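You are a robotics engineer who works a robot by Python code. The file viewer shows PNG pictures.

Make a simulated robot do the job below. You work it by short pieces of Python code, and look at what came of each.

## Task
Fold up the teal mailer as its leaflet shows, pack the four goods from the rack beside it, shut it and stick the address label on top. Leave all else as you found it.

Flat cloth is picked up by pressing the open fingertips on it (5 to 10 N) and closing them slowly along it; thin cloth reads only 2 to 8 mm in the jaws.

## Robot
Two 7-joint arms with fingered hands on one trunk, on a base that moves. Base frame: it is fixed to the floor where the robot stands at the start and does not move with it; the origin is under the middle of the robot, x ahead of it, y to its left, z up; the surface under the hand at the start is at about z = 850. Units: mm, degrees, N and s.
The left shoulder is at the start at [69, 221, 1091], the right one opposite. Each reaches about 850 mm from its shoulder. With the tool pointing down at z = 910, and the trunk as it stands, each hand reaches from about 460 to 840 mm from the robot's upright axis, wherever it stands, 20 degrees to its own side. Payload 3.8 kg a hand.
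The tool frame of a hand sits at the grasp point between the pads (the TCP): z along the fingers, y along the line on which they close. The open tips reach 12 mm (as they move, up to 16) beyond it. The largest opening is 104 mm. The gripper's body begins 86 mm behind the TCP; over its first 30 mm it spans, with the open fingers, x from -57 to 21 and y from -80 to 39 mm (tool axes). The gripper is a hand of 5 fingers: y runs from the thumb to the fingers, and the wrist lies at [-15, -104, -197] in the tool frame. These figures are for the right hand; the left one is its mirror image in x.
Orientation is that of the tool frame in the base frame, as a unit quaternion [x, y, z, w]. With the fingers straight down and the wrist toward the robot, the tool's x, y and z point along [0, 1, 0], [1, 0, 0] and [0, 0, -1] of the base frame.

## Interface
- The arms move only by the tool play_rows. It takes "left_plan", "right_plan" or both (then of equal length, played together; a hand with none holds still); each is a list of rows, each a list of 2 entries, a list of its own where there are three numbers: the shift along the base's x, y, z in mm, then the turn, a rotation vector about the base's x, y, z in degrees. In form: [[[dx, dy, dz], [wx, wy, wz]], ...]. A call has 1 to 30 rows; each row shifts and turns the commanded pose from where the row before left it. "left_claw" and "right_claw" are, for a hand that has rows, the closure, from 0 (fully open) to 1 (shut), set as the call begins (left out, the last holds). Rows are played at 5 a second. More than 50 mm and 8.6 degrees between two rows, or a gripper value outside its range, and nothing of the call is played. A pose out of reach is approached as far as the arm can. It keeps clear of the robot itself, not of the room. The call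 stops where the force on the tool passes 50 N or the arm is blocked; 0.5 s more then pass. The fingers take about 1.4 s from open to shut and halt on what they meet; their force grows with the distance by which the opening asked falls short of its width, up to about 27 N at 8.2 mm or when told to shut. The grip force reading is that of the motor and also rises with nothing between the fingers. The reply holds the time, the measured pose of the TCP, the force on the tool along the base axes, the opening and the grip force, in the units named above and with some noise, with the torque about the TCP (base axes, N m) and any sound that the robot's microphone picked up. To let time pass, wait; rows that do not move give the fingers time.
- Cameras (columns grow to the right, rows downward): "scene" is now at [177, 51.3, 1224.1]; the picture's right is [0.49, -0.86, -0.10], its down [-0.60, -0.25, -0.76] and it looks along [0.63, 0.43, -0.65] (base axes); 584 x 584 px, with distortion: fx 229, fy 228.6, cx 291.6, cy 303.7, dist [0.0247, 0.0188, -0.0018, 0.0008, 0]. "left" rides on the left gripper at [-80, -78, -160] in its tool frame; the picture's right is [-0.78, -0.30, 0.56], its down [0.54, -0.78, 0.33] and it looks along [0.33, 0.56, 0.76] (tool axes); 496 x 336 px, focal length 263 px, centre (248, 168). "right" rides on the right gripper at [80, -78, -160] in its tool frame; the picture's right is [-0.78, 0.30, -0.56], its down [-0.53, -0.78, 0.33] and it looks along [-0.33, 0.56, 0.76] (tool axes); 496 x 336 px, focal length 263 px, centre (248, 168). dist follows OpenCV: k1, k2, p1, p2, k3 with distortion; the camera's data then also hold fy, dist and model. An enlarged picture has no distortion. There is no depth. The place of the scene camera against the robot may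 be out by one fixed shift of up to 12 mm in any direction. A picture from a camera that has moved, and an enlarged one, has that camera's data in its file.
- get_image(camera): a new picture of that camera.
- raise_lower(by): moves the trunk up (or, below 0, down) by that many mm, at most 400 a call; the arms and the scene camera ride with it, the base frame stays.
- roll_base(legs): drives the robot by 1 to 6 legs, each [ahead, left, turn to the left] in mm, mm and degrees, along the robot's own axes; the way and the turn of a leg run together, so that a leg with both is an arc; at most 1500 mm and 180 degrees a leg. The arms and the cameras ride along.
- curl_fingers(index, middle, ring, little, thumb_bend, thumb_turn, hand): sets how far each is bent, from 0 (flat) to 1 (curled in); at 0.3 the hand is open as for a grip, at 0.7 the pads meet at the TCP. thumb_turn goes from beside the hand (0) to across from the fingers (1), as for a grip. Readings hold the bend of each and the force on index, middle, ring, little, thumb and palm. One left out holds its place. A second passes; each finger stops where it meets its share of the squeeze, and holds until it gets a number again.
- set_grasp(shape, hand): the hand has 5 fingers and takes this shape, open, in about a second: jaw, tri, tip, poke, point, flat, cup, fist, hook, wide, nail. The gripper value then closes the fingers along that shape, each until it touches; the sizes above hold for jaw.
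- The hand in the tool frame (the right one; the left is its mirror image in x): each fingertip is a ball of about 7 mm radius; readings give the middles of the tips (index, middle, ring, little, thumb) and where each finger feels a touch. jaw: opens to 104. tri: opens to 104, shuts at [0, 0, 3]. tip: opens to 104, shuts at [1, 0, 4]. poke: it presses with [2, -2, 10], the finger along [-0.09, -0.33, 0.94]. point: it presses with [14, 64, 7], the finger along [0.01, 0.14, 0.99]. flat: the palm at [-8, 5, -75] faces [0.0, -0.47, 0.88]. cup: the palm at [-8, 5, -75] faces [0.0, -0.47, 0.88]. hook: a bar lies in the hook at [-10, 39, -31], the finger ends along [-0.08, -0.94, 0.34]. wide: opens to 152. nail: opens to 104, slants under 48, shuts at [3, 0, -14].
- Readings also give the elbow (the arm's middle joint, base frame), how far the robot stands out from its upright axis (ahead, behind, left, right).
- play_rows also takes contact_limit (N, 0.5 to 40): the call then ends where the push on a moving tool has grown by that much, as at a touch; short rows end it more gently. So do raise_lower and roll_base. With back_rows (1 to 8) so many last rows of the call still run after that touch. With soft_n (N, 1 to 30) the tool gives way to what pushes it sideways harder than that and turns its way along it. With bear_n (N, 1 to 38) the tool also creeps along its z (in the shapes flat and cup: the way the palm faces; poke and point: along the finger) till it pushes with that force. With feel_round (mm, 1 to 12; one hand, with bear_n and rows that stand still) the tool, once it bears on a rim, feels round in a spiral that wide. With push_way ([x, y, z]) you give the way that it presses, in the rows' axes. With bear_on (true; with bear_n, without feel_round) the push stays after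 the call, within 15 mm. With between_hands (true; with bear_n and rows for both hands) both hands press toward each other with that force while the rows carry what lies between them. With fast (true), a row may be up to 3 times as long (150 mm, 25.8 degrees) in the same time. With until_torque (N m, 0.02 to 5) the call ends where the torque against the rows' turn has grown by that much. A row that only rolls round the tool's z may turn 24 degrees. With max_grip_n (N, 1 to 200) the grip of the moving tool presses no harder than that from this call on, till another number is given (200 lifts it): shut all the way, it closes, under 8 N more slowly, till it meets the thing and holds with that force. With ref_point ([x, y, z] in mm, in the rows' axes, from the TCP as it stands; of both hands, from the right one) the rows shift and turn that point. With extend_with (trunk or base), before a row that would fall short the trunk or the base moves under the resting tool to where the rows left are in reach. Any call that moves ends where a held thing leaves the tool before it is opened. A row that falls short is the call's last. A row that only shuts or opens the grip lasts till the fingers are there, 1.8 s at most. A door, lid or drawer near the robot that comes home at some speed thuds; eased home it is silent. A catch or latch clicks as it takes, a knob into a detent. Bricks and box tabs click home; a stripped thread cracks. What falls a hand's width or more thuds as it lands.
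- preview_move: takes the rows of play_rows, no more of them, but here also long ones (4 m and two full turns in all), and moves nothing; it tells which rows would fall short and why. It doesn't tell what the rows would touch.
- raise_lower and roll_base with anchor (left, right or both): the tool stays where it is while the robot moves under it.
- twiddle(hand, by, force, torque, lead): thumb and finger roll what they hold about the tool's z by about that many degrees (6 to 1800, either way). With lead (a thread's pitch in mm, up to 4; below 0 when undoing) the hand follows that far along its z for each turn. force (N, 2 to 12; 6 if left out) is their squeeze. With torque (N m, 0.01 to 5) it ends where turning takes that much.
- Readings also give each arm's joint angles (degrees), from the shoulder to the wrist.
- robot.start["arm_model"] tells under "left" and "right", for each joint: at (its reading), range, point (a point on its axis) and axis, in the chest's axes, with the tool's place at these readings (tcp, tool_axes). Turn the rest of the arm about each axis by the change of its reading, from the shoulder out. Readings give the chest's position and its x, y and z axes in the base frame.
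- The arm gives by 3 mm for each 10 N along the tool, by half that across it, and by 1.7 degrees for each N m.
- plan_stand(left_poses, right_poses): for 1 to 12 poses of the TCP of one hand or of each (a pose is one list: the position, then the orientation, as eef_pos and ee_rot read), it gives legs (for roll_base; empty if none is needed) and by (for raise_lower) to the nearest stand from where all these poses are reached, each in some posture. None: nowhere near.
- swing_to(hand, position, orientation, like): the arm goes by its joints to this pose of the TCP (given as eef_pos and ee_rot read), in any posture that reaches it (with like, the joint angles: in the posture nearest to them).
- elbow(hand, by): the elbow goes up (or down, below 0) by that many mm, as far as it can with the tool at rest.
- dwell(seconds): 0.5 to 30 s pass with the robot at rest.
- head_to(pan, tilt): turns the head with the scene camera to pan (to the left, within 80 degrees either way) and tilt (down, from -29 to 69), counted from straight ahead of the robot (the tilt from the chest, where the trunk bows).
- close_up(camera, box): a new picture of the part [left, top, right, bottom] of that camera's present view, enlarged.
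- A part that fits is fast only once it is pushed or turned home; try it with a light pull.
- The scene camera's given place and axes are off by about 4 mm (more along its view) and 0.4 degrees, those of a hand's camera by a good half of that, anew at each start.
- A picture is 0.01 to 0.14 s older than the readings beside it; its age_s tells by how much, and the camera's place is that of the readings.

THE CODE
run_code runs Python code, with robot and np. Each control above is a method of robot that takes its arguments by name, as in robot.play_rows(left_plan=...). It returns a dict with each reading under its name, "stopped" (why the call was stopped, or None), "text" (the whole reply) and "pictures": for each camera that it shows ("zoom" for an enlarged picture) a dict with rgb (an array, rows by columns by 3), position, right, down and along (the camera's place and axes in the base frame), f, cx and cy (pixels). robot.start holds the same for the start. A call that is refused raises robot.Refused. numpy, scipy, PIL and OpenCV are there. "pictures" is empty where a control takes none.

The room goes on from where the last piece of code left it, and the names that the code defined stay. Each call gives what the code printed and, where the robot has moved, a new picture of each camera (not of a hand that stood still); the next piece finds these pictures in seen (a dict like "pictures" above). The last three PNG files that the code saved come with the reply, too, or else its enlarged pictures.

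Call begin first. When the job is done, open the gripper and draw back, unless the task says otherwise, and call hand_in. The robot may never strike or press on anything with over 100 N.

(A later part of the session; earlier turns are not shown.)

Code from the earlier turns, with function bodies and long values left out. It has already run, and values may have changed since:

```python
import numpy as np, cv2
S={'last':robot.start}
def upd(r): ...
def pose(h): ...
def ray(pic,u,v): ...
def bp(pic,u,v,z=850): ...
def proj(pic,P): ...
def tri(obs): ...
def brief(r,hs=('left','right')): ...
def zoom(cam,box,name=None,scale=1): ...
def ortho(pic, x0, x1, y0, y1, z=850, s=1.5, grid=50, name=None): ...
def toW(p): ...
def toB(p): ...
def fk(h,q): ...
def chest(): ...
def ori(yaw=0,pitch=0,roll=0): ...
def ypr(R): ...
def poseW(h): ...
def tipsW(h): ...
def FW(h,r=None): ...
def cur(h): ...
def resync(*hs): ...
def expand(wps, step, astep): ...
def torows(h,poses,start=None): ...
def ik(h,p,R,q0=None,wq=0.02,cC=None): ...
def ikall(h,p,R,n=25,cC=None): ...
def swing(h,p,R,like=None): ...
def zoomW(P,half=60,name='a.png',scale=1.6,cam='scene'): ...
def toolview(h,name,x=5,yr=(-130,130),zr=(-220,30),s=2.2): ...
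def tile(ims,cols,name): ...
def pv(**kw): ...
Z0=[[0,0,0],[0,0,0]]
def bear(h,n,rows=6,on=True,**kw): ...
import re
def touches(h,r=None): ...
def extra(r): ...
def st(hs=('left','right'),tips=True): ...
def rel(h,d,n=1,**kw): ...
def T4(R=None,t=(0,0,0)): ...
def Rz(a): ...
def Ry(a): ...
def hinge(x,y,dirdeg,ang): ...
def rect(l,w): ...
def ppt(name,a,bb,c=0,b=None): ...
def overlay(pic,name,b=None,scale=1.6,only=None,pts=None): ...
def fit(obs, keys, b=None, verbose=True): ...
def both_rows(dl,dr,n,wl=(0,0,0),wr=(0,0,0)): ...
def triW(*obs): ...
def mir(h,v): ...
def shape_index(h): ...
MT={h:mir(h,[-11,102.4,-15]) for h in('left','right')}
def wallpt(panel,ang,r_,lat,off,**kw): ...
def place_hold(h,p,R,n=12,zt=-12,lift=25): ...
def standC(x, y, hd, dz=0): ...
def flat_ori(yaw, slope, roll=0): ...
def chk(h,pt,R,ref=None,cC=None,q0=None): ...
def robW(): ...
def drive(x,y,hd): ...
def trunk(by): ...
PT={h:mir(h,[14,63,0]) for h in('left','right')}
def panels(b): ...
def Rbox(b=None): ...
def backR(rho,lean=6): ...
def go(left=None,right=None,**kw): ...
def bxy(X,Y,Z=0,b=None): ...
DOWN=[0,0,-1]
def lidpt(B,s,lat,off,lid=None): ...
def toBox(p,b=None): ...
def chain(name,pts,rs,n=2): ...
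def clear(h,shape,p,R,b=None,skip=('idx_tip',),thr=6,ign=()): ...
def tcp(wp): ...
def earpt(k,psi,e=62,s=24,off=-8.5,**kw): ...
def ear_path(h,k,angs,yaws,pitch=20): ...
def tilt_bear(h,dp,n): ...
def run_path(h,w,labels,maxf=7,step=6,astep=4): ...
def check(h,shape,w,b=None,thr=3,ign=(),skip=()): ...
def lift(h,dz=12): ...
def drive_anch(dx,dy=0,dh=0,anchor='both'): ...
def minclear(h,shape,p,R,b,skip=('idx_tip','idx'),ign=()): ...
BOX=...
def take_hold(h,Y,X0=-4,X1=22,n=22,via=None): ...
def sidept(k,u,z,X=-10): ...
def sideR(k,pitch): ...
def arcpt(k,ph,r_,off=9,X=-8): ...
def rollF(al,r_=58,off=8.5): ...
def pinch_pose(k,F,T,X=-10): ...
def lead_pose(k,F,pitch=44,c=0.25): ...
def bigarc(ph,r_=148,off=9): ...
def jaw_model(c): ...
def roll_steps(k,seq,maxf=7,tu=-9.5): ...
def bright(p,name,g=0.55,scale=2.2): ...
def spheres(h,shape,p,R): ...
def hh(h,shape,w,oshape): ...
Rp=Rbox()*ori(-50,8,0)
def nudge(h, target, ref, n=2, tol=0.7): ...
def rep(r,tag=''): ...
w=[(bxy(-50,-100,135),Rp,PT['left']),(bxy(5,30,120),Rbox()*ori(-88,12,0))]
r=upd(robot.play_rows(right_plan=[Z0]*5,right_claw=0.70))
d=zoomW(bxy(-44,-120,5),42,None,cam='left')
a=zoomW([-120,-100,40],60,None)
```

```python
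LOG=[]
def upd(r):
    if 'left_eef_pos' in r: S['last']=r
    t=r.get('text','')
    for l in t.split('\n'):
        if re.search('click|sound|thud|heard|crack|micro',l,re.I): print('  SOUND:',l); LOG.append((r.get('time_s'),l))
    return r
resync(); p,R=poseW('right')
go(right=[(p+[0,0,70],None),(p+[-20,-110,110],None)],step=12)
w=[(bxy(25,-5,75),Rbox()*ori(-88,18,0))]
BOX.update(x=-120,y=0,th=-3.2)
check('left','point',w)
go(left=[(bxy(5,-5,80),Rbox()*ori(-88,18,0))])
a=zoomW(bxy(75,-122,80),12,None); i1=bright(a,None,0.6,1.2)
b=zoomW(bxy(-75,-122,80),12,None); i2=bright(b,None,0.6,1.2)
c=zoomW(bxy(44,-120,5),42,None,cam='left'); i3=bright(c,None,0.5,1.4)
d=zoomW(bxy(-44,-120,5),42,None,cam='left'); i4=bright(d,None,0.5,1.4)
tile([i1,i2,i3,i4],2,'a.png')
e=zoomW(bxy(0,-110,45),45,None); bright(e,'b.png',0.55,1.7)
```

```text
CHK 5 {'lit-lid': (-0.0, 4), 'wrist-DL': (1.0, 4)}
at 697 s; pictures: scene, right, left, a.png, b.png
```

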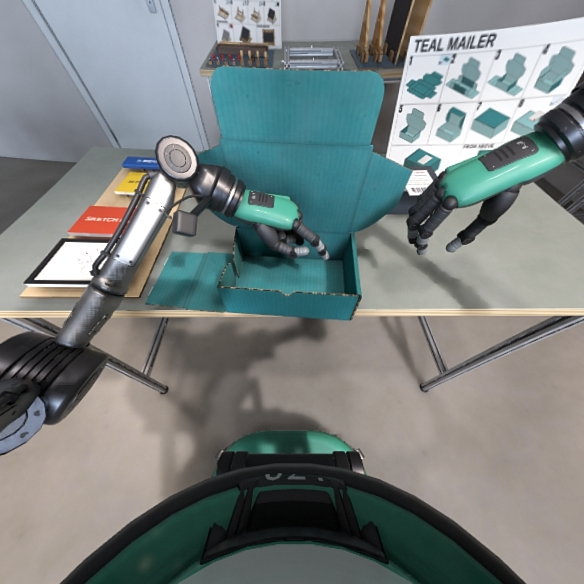

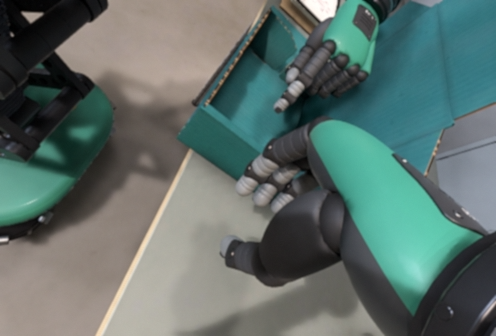

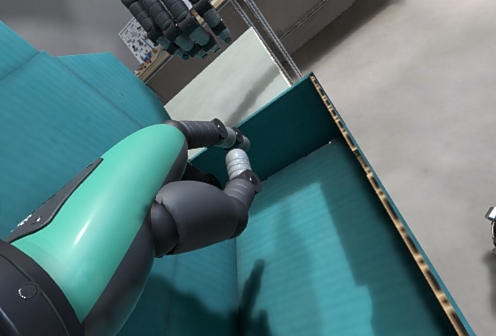

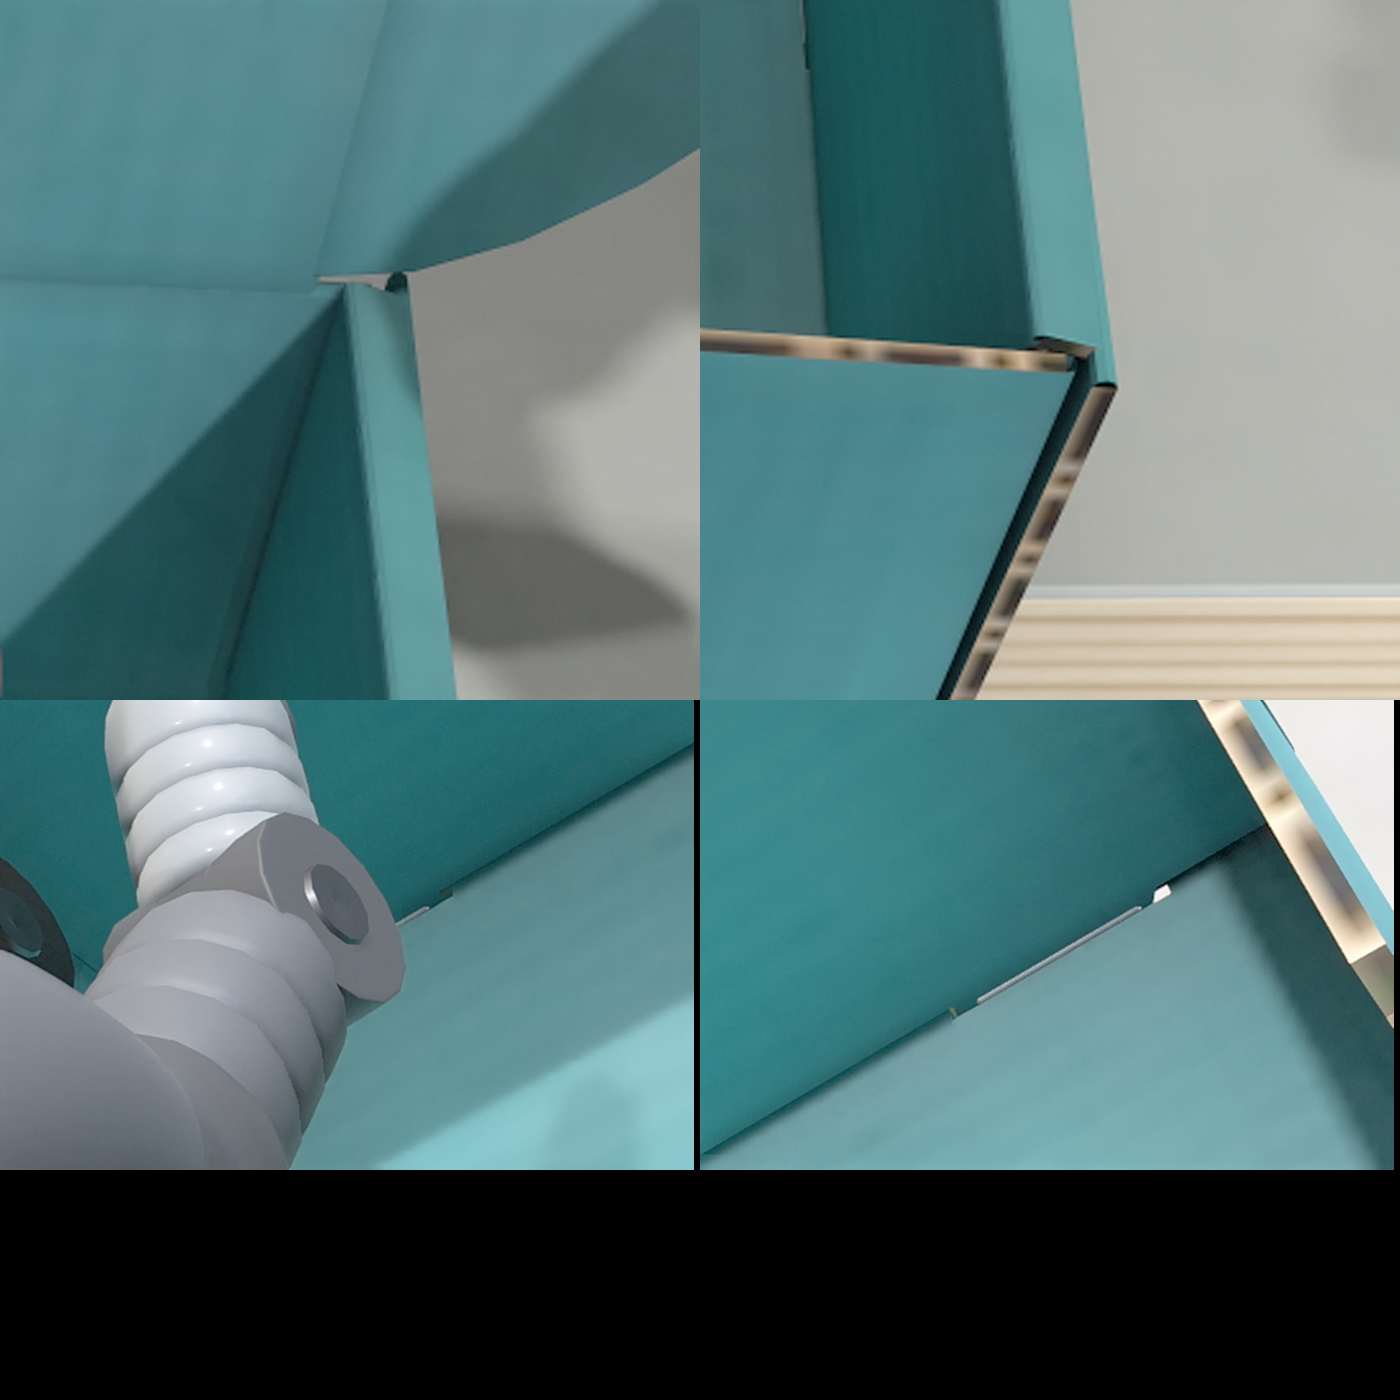

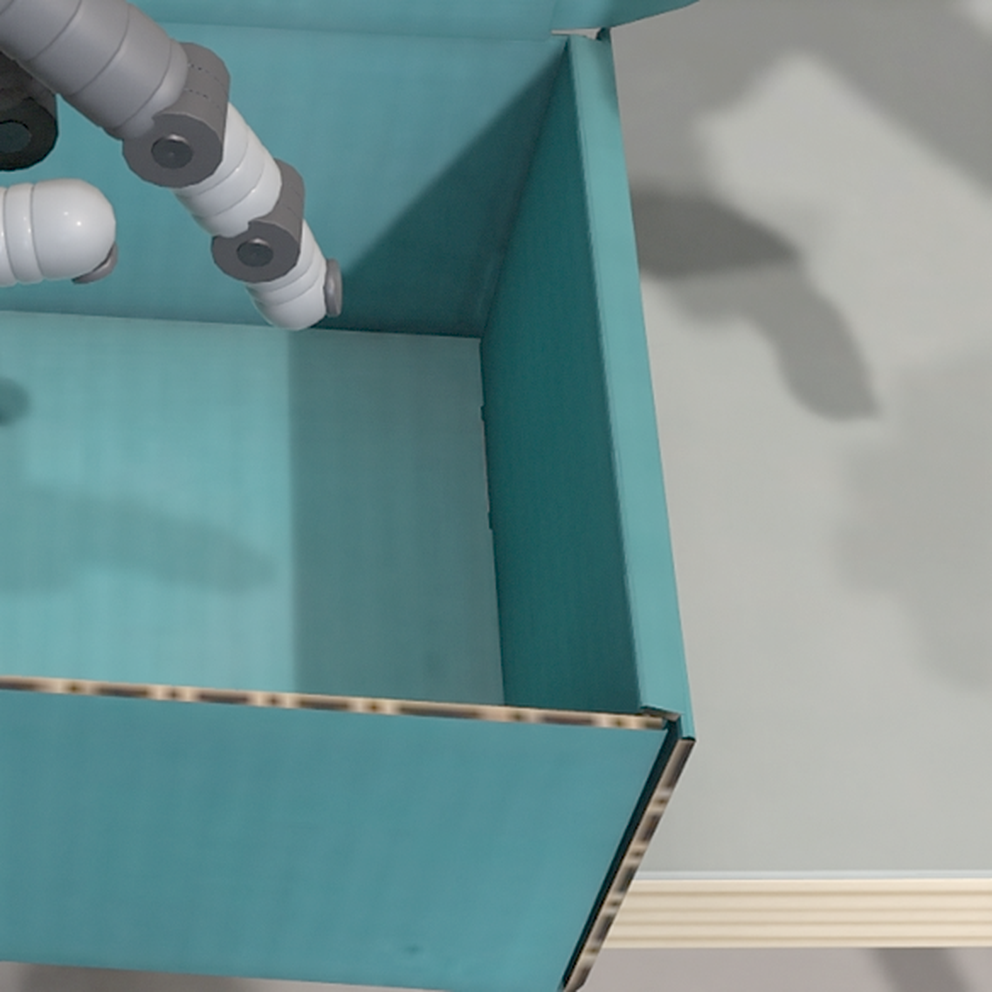

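```python
print(BOX)
r=robot.get_image(camera='scene')
from PIL import Image
im=Image.fromarray(r['pictures']['scene']['rgb']); im=im.resize((1168,1168),Image.LANCZOS); im.save('sc.png')
```

```text
{'x': -120, 'y': 0, 'th': -3.2, 'F': np.float64(91.92947268815938), 'B': 91, 'FL': 91, 'FR': np.float64(91.19479376188362), 'BL': 95, 'BR': 92, 'L': 0, 'R': 90, 'L1': 0, 'R1': 90, 'L2': 0, 'R2': 90, 'lid': -1, 'DL': 0, 'DR': 0, 'tuck': 0, 'tilt': 0}
at 697 s; pictures: sc.png
```

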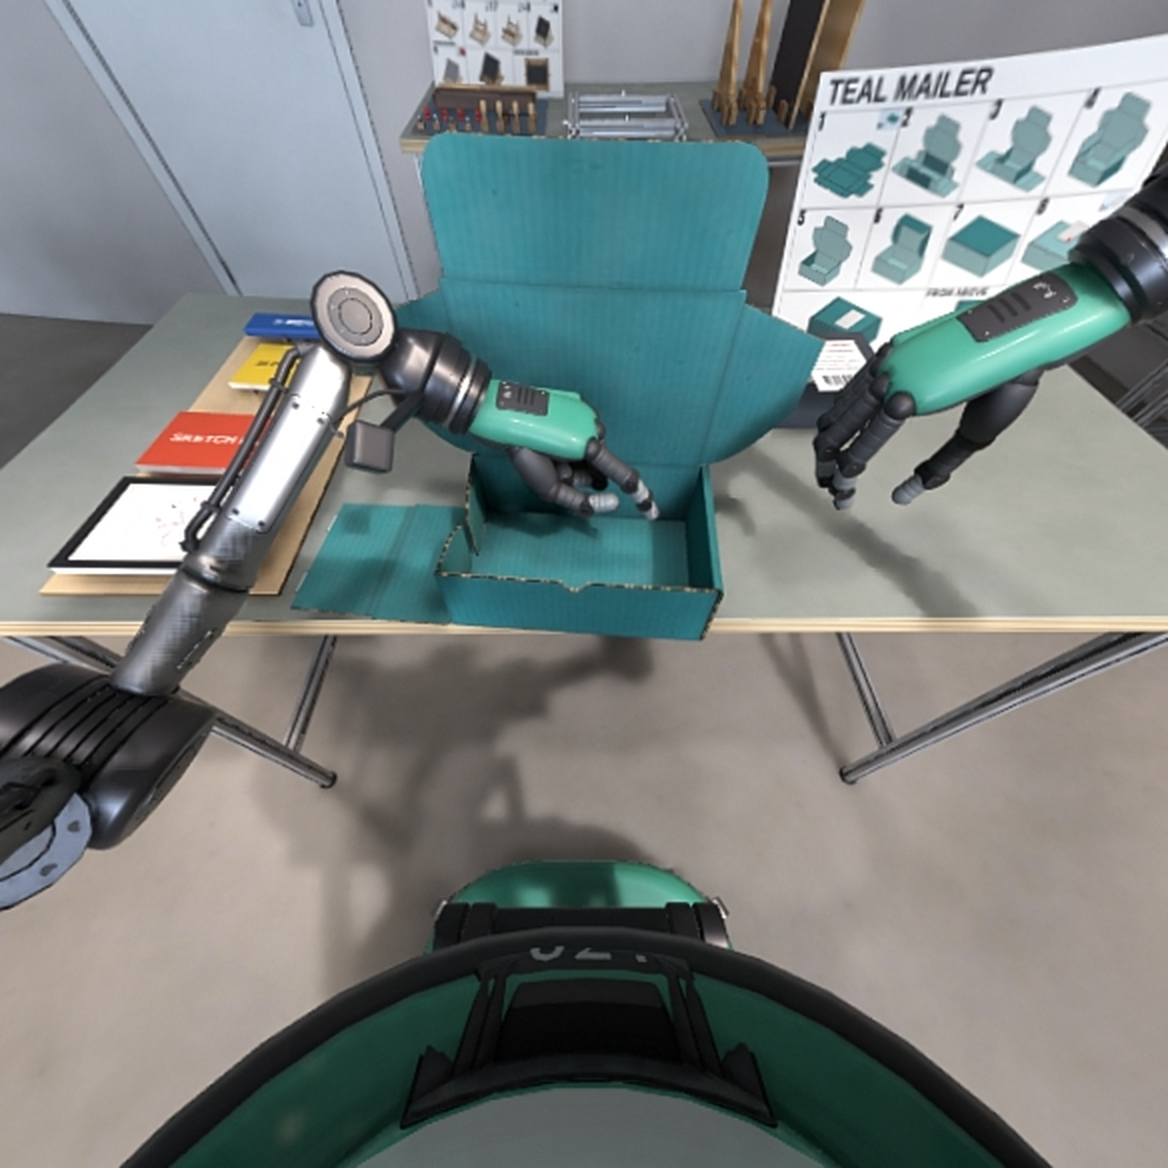

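```python
overlay(r['pictures']['scene'],'ov.png',scale=2)
st()
```

```text
t 697.5 
  left p [-116.2   -5.3   79.3] ypr [-90.8  17.9  -0.2] F [ 0.   0.  -0.3] w 0.0 ff [0.0, 0.0, 0.0, 0.0, 0.0, 0.1] q [45, 22, -29, 102, 82, -83, -44]
     idx [-130.9  -65.9   98.3] mid [-106.7   18.3  131.9] ring [-91.   22.1 136.7] lit [-78.5  24.  139.6] thumb [-133.8  -26.3  113.8] touch {}
  right p [-155.5 -234.8  144. ] ypr [88.  -1.3  0.2] F [-0.1 -0.1  0.1] w 29.7 ff [0.0, 0.1, 0.0, 0.0, 0.1, 0.0] q [76, 72, -55, 110, 116, -82, -51]
     idx [-160.8 -212.8  140.3] mid [-143.9 -212.6  139.6] ring [-128.1 -212.4  143.2] lit [-112.4 -210.7  156.5] thumb [-156.7 -258.4  141.5] touch {}
at 697 s; pictures: ov.png
```

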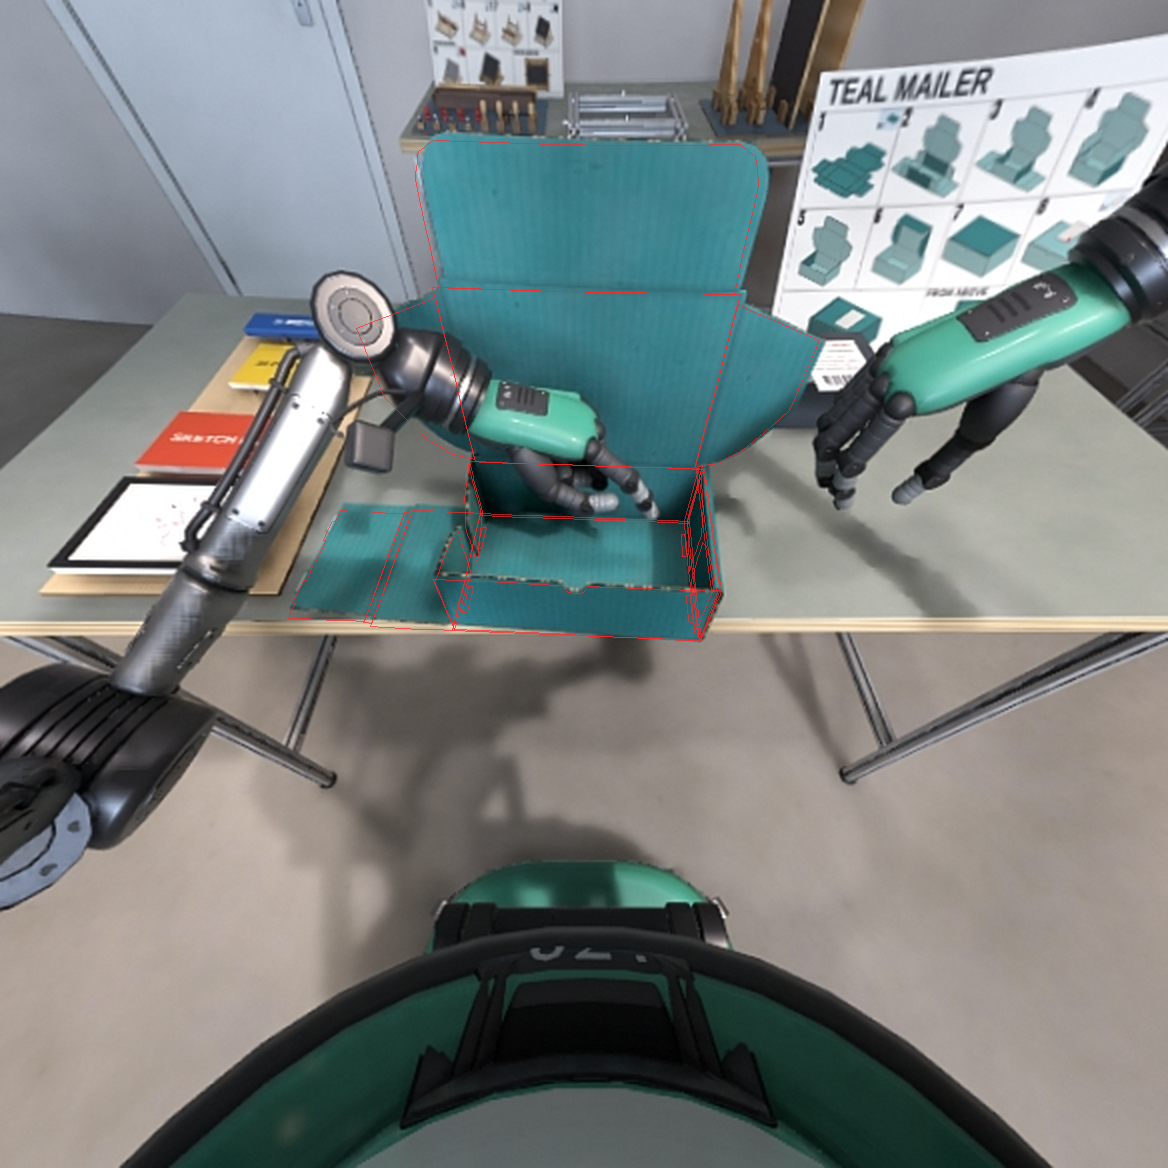

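```python
resync()
pic=r['pictures']['scene'] if 'scene' in r.get('pictures',{}) else robot.get_image(camera='scene')['pictures']['scene']
b=fit([(pic,2,[('L2',77,76.5,1.5,292,609),('L2',77,-76.5,1.5,343,504),('F',80.5,124,0,723,590),('F',80.5,-124,0,440,572),('F',0,124,-1.5,704,639)])],['x','y','th'])
w=[(np.array([-150,20,110]),ori(-88,15)),(np.array([-200,120,130]),ori(-75,12)),(np.array([-220,230,130]),ori(-55,12))]
check('left','point',w); pv(left=w)
```

```text
{'x': -113.7, 'y': -3.7, 'th': -3.8} res px [ 3.  1.  3.  1. -1. -2. -3.  2. -2. -0.]
CHK 25 {}
PV 8 rows: every row is in reach
at 697 s; pictures: scene
```

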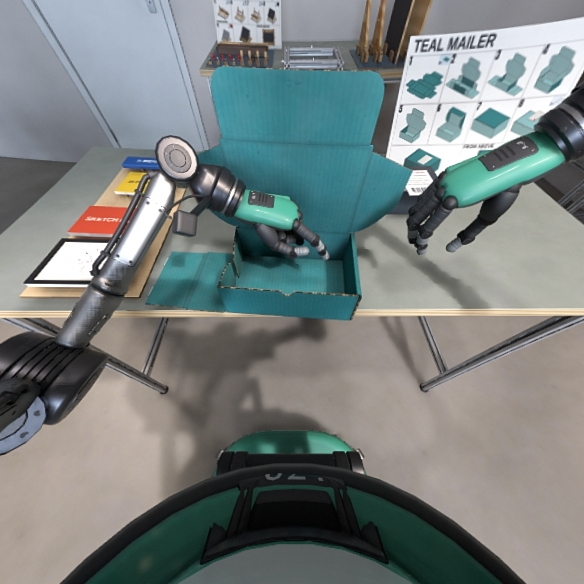

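```python
go(left=w,step=20,astep=5); st('left',tips=False) if False else st(('left',))
pic=robot.get_image(camera='scene')['pictures']['scene']
z1=zoom('scene',[130,220,390,340+60],'z1.png',1.6)
print(z1['rgb'].shape)
overlay(z1,'z2.png',b=b,scale=1.6,pts=[(-180,y,0) for y in range(-200,351,50)])
```

```text
t 701.0 
  left p [-218.7  231.9  129.8] ypr [-54.9  12.2  -0. ] F [ 0.3 -0.8 -0.5] w 0.0 ff [0.0, 0.1, 0.1, 0.0, 0.1, 0.1] q [1, 43, 29, 139, 88, -89, -23]
     idx [-194.2  172.9  142.7] mid [-222.   252.2  184.5] ring [-211.3  264.   189.7] lit [-202.1  272.7  192.9] thumb [-218.9  201.8  162. ] touch {}
(584, 584, 3)
at 701 s; pictures: scene, left, z1.png, z2.png
```

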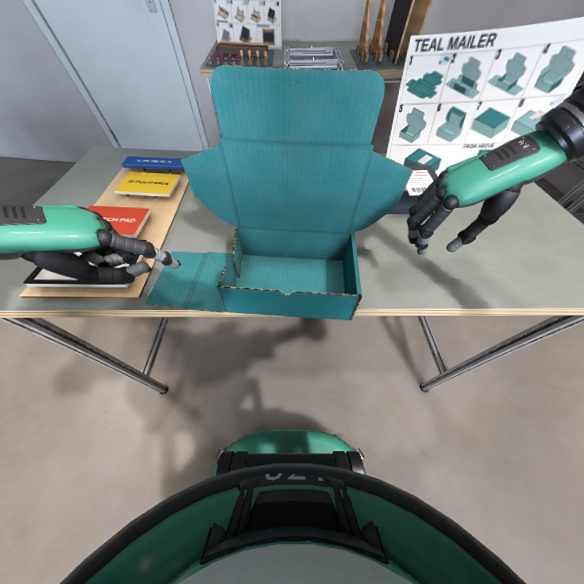

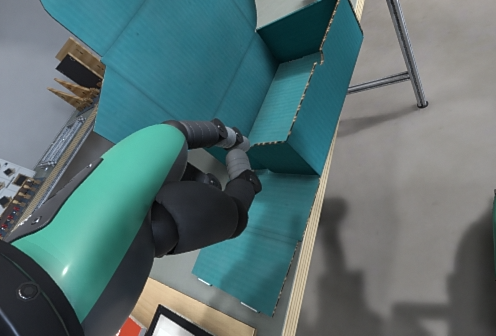

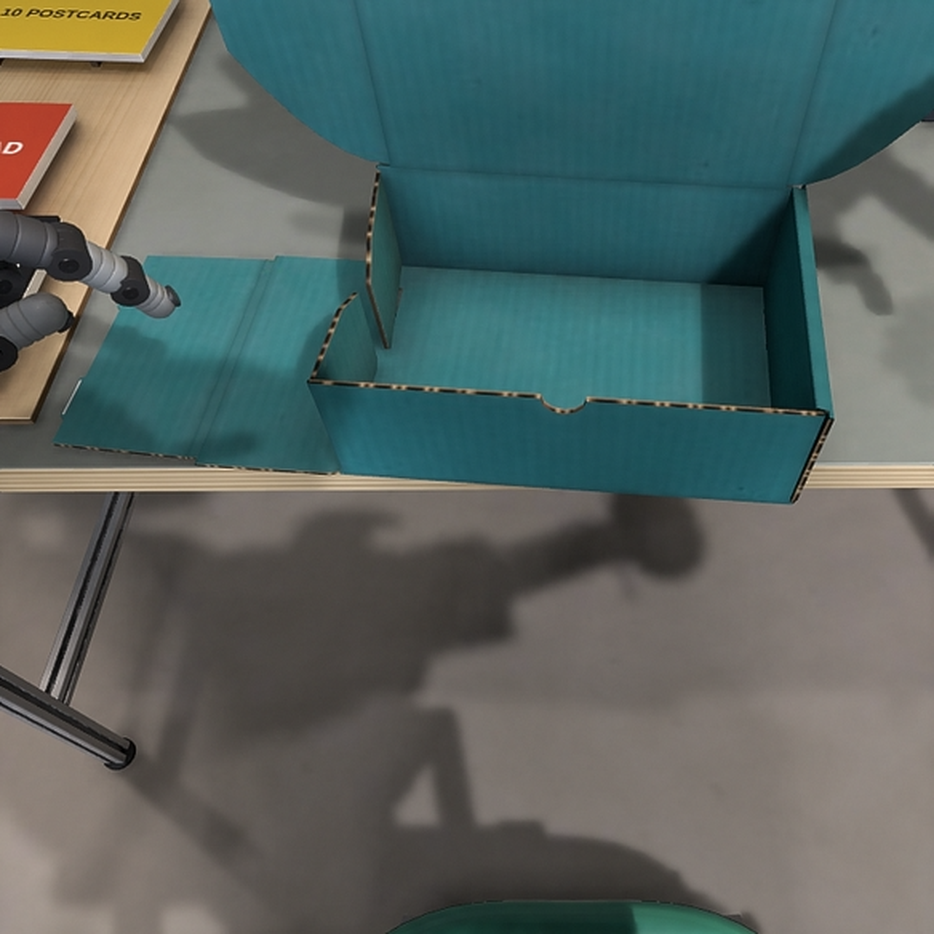

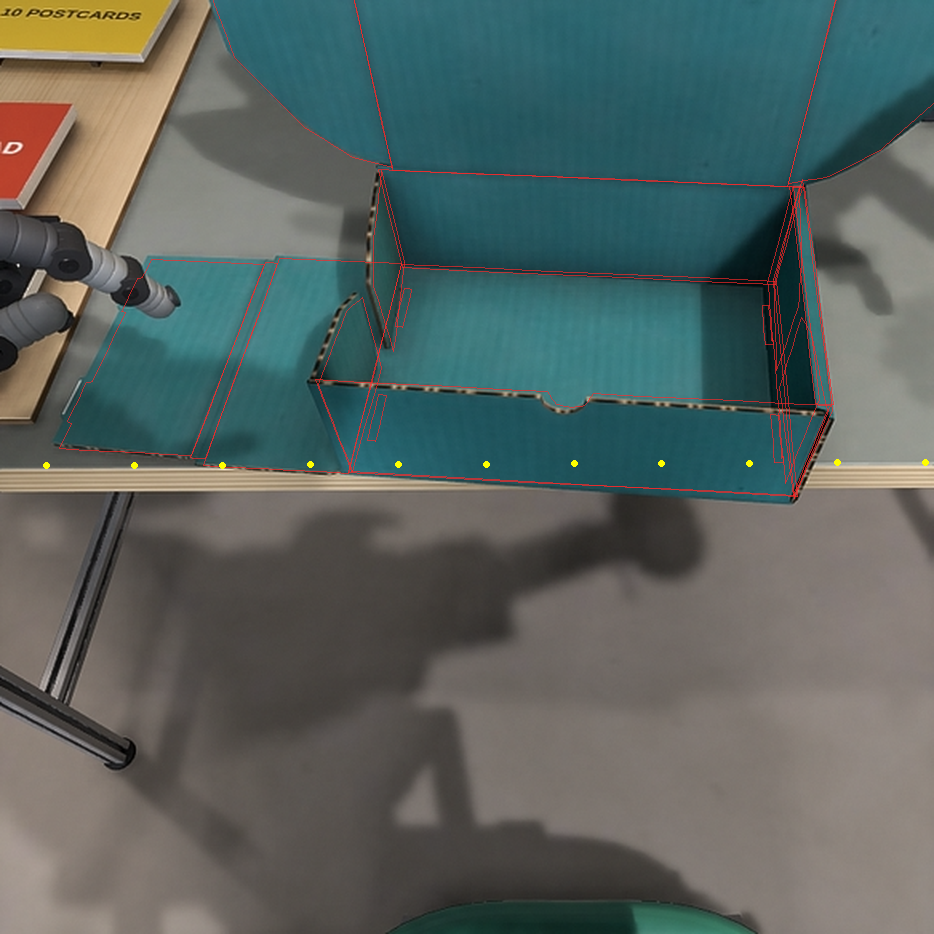

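```python
BOX.update(x=-114.5,y=-1,th=-3.8)
JI=np.array([6,59,3.])
Rr=ori(94,3,9)
w=[(np.array([-190,-60,150]),ori(88,2,4),JI),(bxy(-50,85,135),Rr,JI),(bxy(-55,88,15),Rr,JI)]
upd(robot.set_grasp(shape='jaw',hand='right')); resync()
c=check('right','jaw',w); hh('right','jaw',w,'point'); ok=pv(right=w+[(bxy(-98,88,15),Rr,JI)])
print(c,ok)
```

```text
CHK 34 {'th_tip-base': (-2.0, 33), 'th_tip-table': (1.0, 33)}
HH (np.float64(79.9), 'idx_tip', 'idx_tip', 22)
PV 11 rows: every row is in reach
{'th_tip-base': (-2.0, 33), 'th_tip-table': (1.0, 33)} True
at 702 s; pictures: scene, right
```

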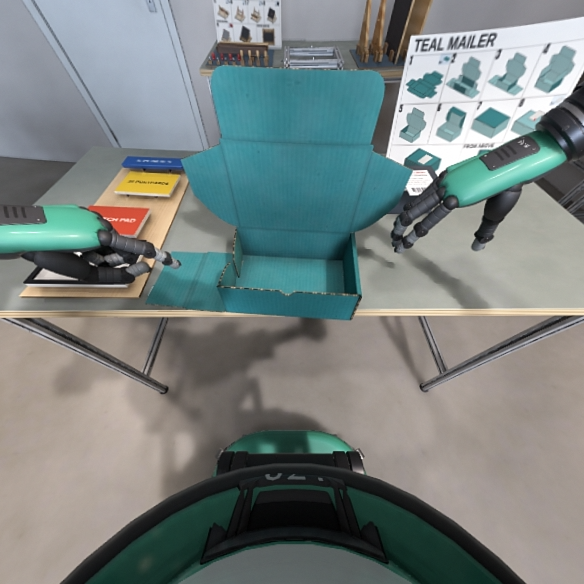

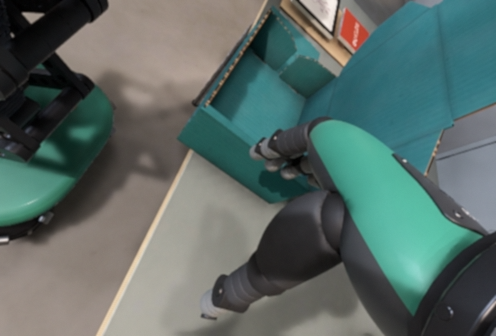

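```python
Rr=ori(93,-1,9)
w=[(np.array([-190,-60,150]),ori(88,0,4),JI),(bxy(-50,85,135),Rr,JI),(bxy(-55,88,20),Rr,JI)]
c=check('right','jaw',w)
if not c and pv(right=w):
    go(right=w,step=18)
    st(('right',))
    for X in (-70,-82,-90,-97):
        r=go(right=(bxy(X,88,20),Rr,JI),step=3)
        print(X,FW('right'),r['right_finger forces'],{n:toBox(v).round().tolist() for n,v in touches('right').items()})
    z1=zoom('scene',[130,160,390,420],'z1.png',1.6)
```

```text
CHK 33 {}
PV 10 rows: every row is in reach
t 707.1 
  right p [-153.9   32.9   24.1] ypr [92.9 -0.8  8.9] F [ 0.4  0.8 -0.6] w 98.7 ff [0.1, 0.0, 0.0, 0.0, 0.1, 0.0] q [75, 30, -74, 96, 96, -69, -31]
     idx [-162.9   90.7   21.4] mid [-145.9   91.9   17.3] ring [-130.4   94.4   19. ] lit [-111.7   89.9   34.3] thumb [-150.6  -26.8   24.1] touch {}
-70 [-0.1  0.3 -0.4] [0.0, 0.0, 0.0, 0.0, 0.0, 0.0] {}
-82 [0.3 0.2 0.5] [0.4, 0.1, 0.0, 0.1, 0.0, 0.0] {'idx': [-87.0, 88.0, 22.0]}
-90 [ 0.3 -0.3  0.2] [0.4, 0.0, 0.1, 0.0, 0.0, 0.0] {'idx': [-96.0, 85.0, 21.0]}
-97 [ 0.5  0.2 -0.6] [0.3, 0.0, 0.0, 0.0, 0.0, 0.1] {}
at 712 s; pictures: scene, right, z1.png
```

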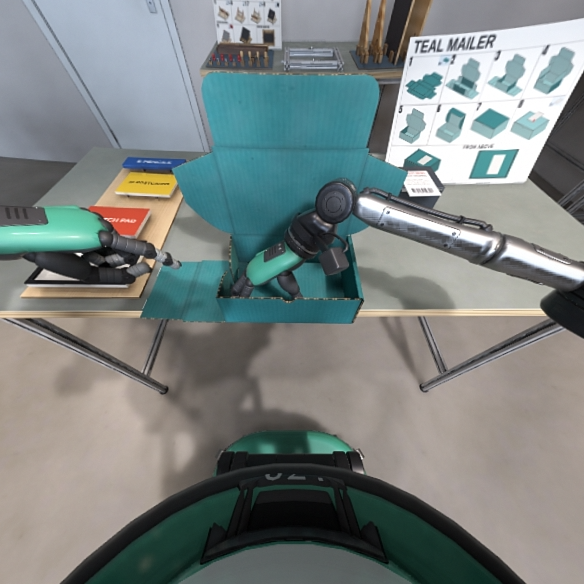

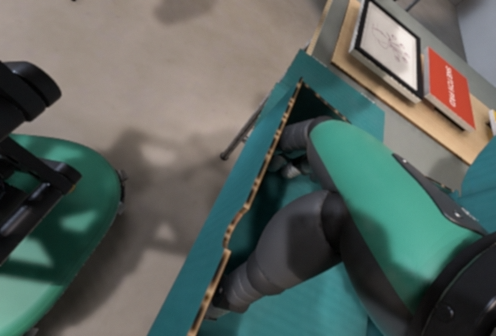

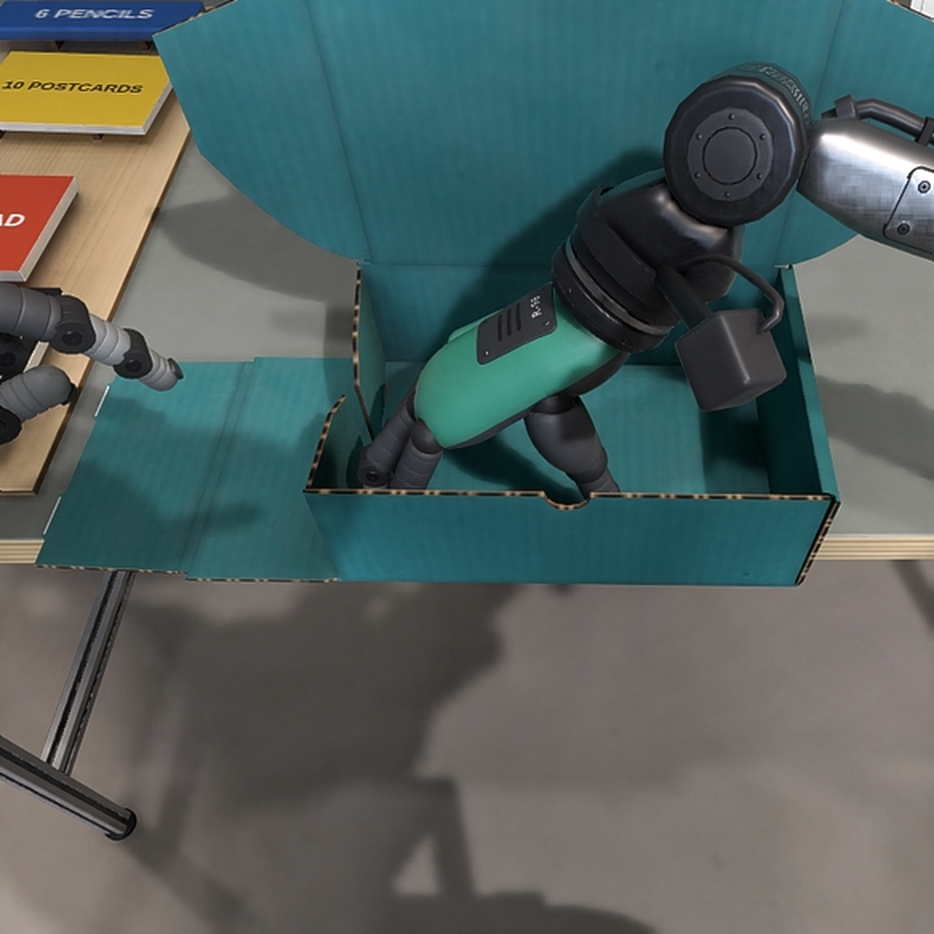

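```python
b=fit([(z1,1.6,[('L2',77,76.5,1.5,37,565),('F',80.5,124,0,832,497),('F',80.5,-124,0,305,490),('F',0,124,-1.5,797,585),('L',83,82.5,1.5,187,578),('L',83,-82.5,1.5,255,357)])],['x','y','th','F'])
overlay(z1,'z2.png',b=b,scale=1.6,pts=[(-180,y,0) for y in range(-200,351,50)])
print(ppt('L2',0,76.5,0,b),ppt('L2',77,76.5,0,b))
```

```text
{'x': -128.9, 'y': 1.9, 'th': -0.9, 'F': 91.7} res px [ 1.  1. -1. -1. -1.  1. -2.  1.  2. -1.  2.  1.]
[-202.2  219.5    1.5] [-201.   296.5    1.5]
at 712 s; pictures: z2.png
```

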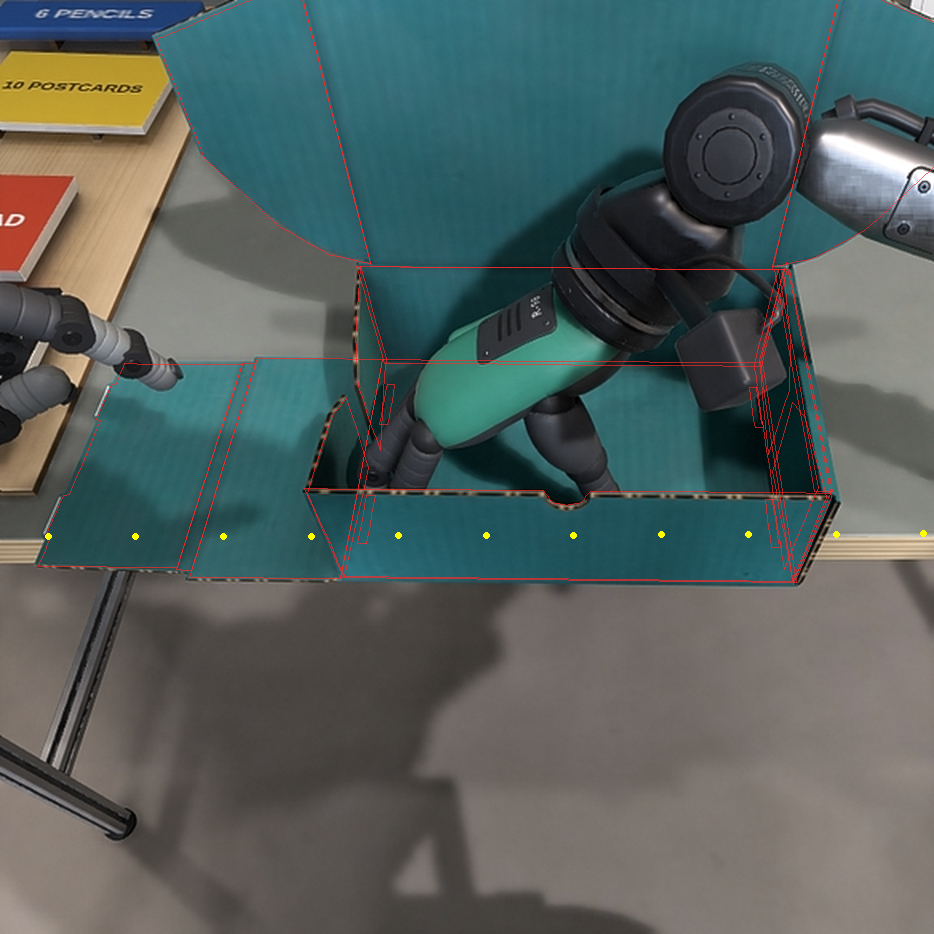

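```python
p_,R_=poseW('right'); tip=p_+R_.apply(JI)
go(right=(tip+[-4.5,0,0],Rr,JI),step=2)
BOX.update(x=-131.5,y=4,th=-0.4,F=91.7)
R=Rbox()*ori(90,2,0)
w=[(bxy(-55,80,22),Rr,JI),(bxy(-25,-20,26),ori(90,1,3)),(bxy(-4,-34,24),R)]
print(check('right','jaw',w)); 
if pv(right=w):
    go(right=w,step=10)
    z1=zoom('scene',[130,160,390,420],'z1.png',1.6)
    overlay(z1,'z2.png',scale=1.6,pts=[(-180,y,0) for y in range(-200,351,50)])
    st(('right',))
```

```text
CHK 10 {'idx_tip-F': (2.0, 0)}
{'idx_tip-F': (2.0, 0)}
PV 3 rows: every row is in reach
t 717.8 
  right p [-135.5  -29.    25.7] ypr [89.8  2.2 -0. ] F [-0.2 -0.2  0.2] w 101.0 ff [0.0, 0.0, 0.0, 0.0, 0.1, 0.0] q [71, 43, -70, 106, 94, -63, -36]
     idx [-141.4   28.9   26. ] mid [-123.5   29.7   23.7] ring [-108.3   31.1   27.9] lit [-92.1  27.4  46.9] thumb [-135.2  -88.8   22.7] touch {}
at 718 s; pictures: scene, right, z1.png, z2.png
```

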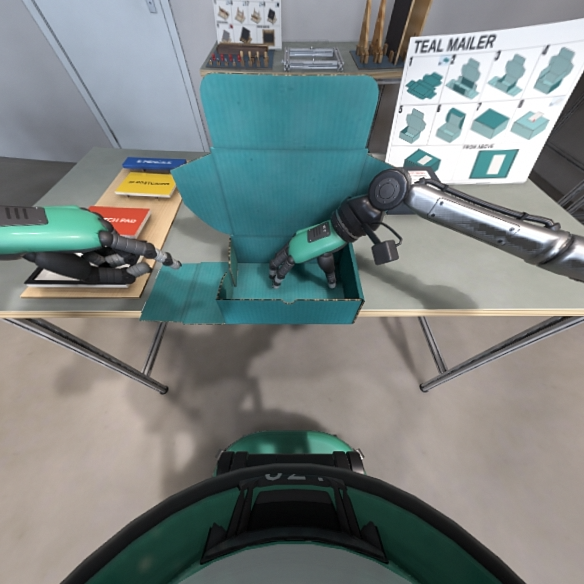

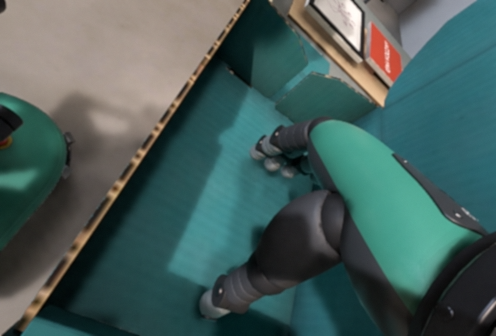

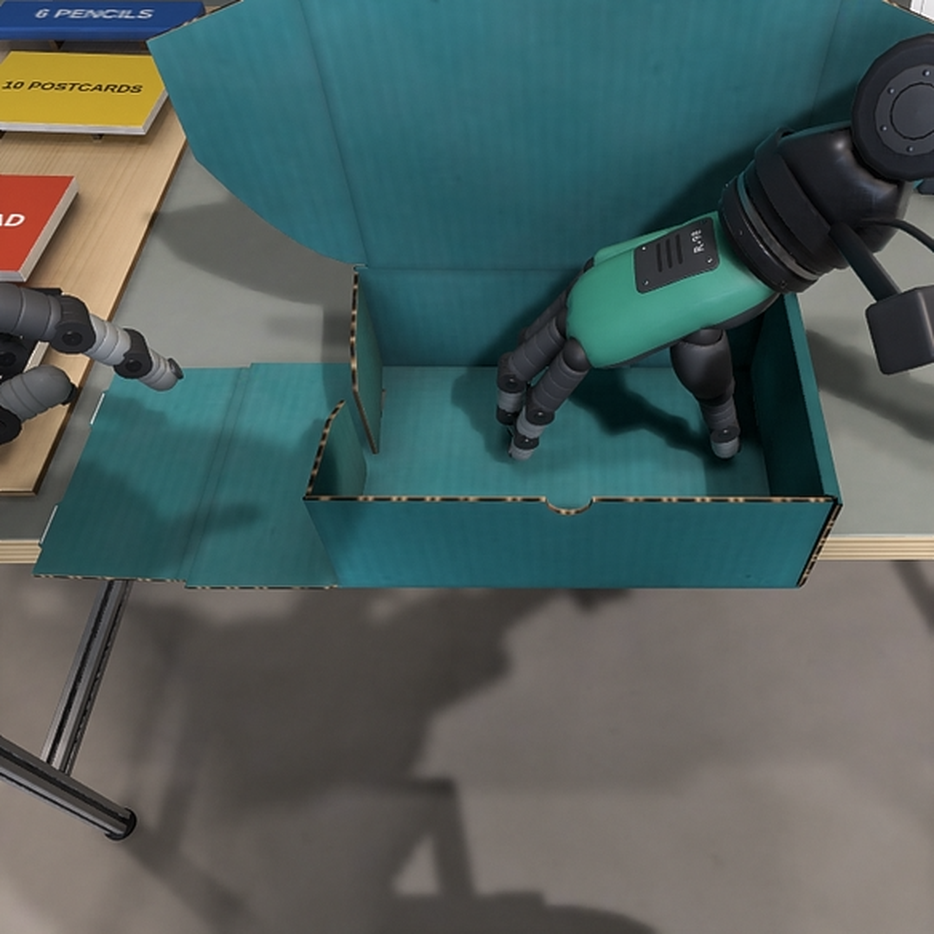

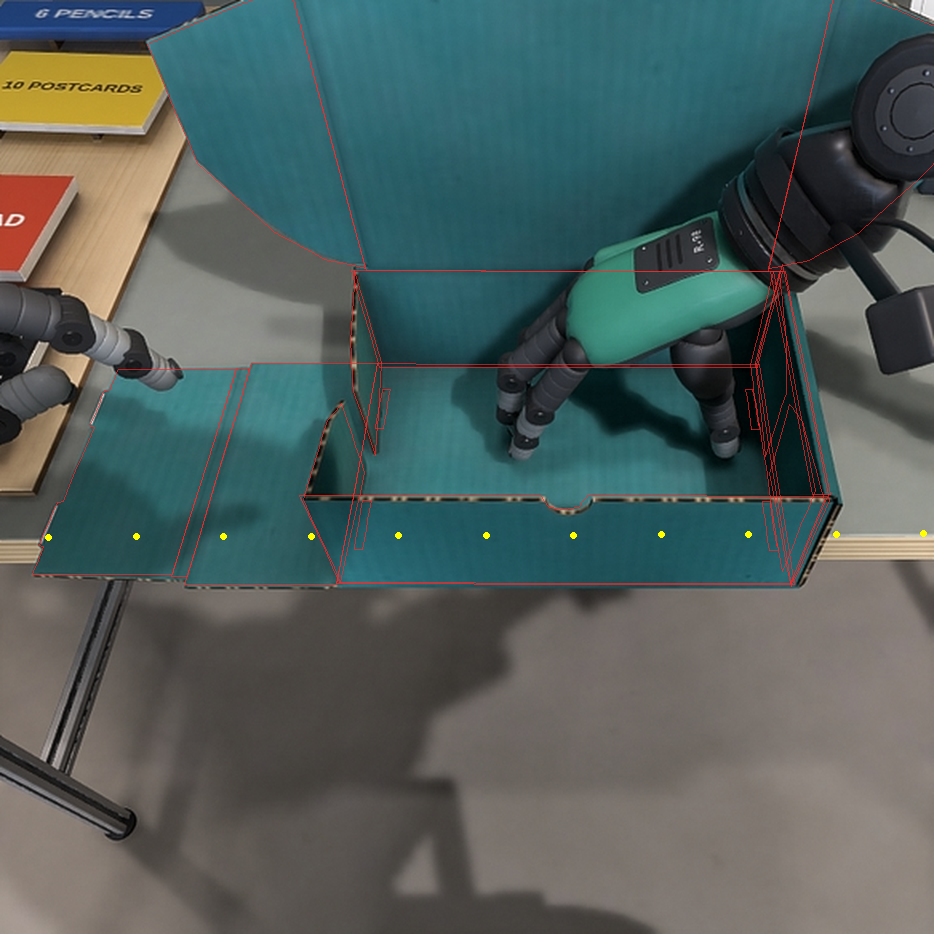

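```python
BOX.update(x=-131.5,y=4.5,th=-0.1)
go(right=(bxy(-4,-34,5),R),step=2,contact_limit=3,quiet=True); bear('right',5,on=False,rows=3)
rel('right',Rbox().apply([31,0,0]),8,bear_n=5); bear('right',22); st(('right',))
M=MT['left']; Rf=flat_ori(-50,0)
for (x,dz) in [(-578,45),(-640,65),(-700,85)]:
    cC=standC(x,0,0,dz)
    print(x,dz,chk('left',(-202,218,-20),Rf,M,cC=cC)); print('    ',chk('left',(-202,218,45),Rf,M,cC=cC)); print('    ',chk('left',sidept('L',-84,48,-8),flat_ori(-86,0),M,cC=cC))
    print('   R',chk('right',poseW('right')[0],poseW('right')[1],cC=cC))
```

```text
t 725.1 
  right p [-105.2  -28.2   11.2] ypr [89.6  1.6 -0.6] F [-4.1 -0.5 22.5] w 91.6 ff [0.1, 8.7, 0.1, 0.0, 13.7, 0.5] q [71, 39, -70, 98, 94, -64, -41]
     idx [-110.8   29.8   10.8] mid [-94.7  31.6   9.3] ring [-77.7  31.9  13. ] lit [-61.8  28.2  32.2] thumb [-105.2  -85.7    8.7] touch {'mid': [-96.5, 33.4, 1.8], 'thumb': [-109.6, -93.0, 0.7]}
-578 45 [31, 102, -81, 122, 37, 31, 15] e=0 elbow [-531.  513.  318.] wrist [-371.  426.   44.]
     [32, 113, -77, 131, 34, 31, 24] e=0 elbow [-553.  500.  373.] wrist [-371.  426.  109.]
     [14, 41, 10, 88, 105, -99, -82] e=0 elbow [-474.  415.   73.] wrist [-154.  483.  112.]
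   R [58, 34, -52, 100, 82, -75, -40] e=0 elbow [-319. -366.  134.] wrist [ -93. -138.  206.]
-640 65 [33, 90, -76, 111, 24, 26, 32] e=0 elbow [-574.  513.  288.] wrist [-371.  426.   44.]
     [27, 101, -64, 120, 24, 25, 38] e=0 elbow [-589.  513.  340.] wrist [-371.  426.  109.]
     [32, 42, -9, 68, 107, -95, -90] e=0 elbow [-476.  415.  122.] wrist [-154.  483.  112.]
   R [60, 25, -51, 79, 82, -76, -52] e=0 elbow [-361. -323.  159.] wrist [ -93. -138.  206.]
-700 85 [-8, 28, 14, 97, 92, -61, -77] e=0 elbow [-693.  364.   76.] wrist [-371.  426.   44.]
     [-8, 28, 19, 107, 88, -66, -66] e=0 elbow [-694.  367.   78.] wrist [-371.  426.  109.]
     [53, 33, -19, 35, 100, -98, -103] e=0 elbow [-456.  372.  181.] wrist [-154.  483.  112.]
   R [66, 12, -48, 51, 80, -77, -67] e=0 elbow [-398. -261.  201.] wrist [ -93. -138.  206.]
at 725 s; pictures: scene, right
```

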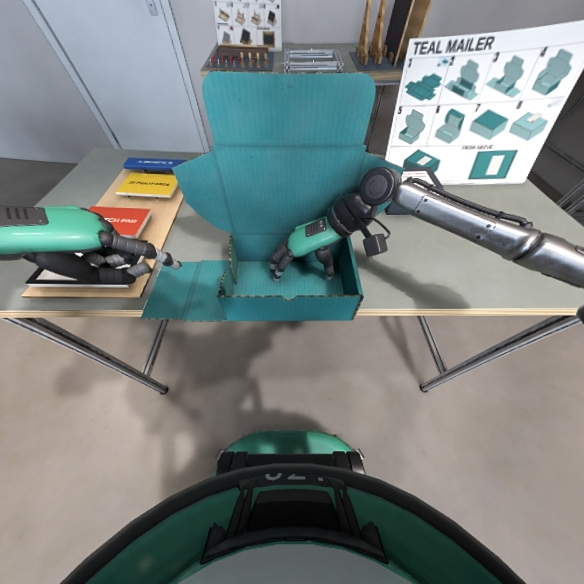

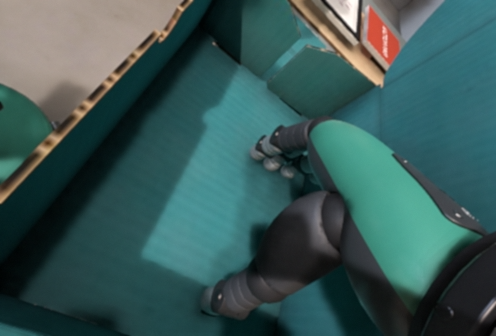

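```python
z1=zoom('scene',[130,160,390,420],'z1.png',1.6)
overlay(z1,'z2.png',scale=1.6,pts=[(-180,y,0) for y in range(-200,351,50)])
w=[(np.array([-235,215,120]),flat_ori(-50,12),M),(np.array([-235,218,-20]),Rf,M),(np.array([-200,218,-20]),Rf,M),(np.array([-200,218,45]),Rf,M),(sidept('L',-84,48,-8),flat_ori(-86,0),M)]
pv(left=w)
```

```text
PV 15 rows: left hand would fall short: row 2, 3 (row 2: joint 4 at its end (1 is at the shoulder); short by 13.0 mm and 1.0 degrees; another posture of the arm reaches the last pose; with extend_with the robot looks for a place from which the rows are in reach)
at 729 s; pictures: scene, z1.png, z2.png
```

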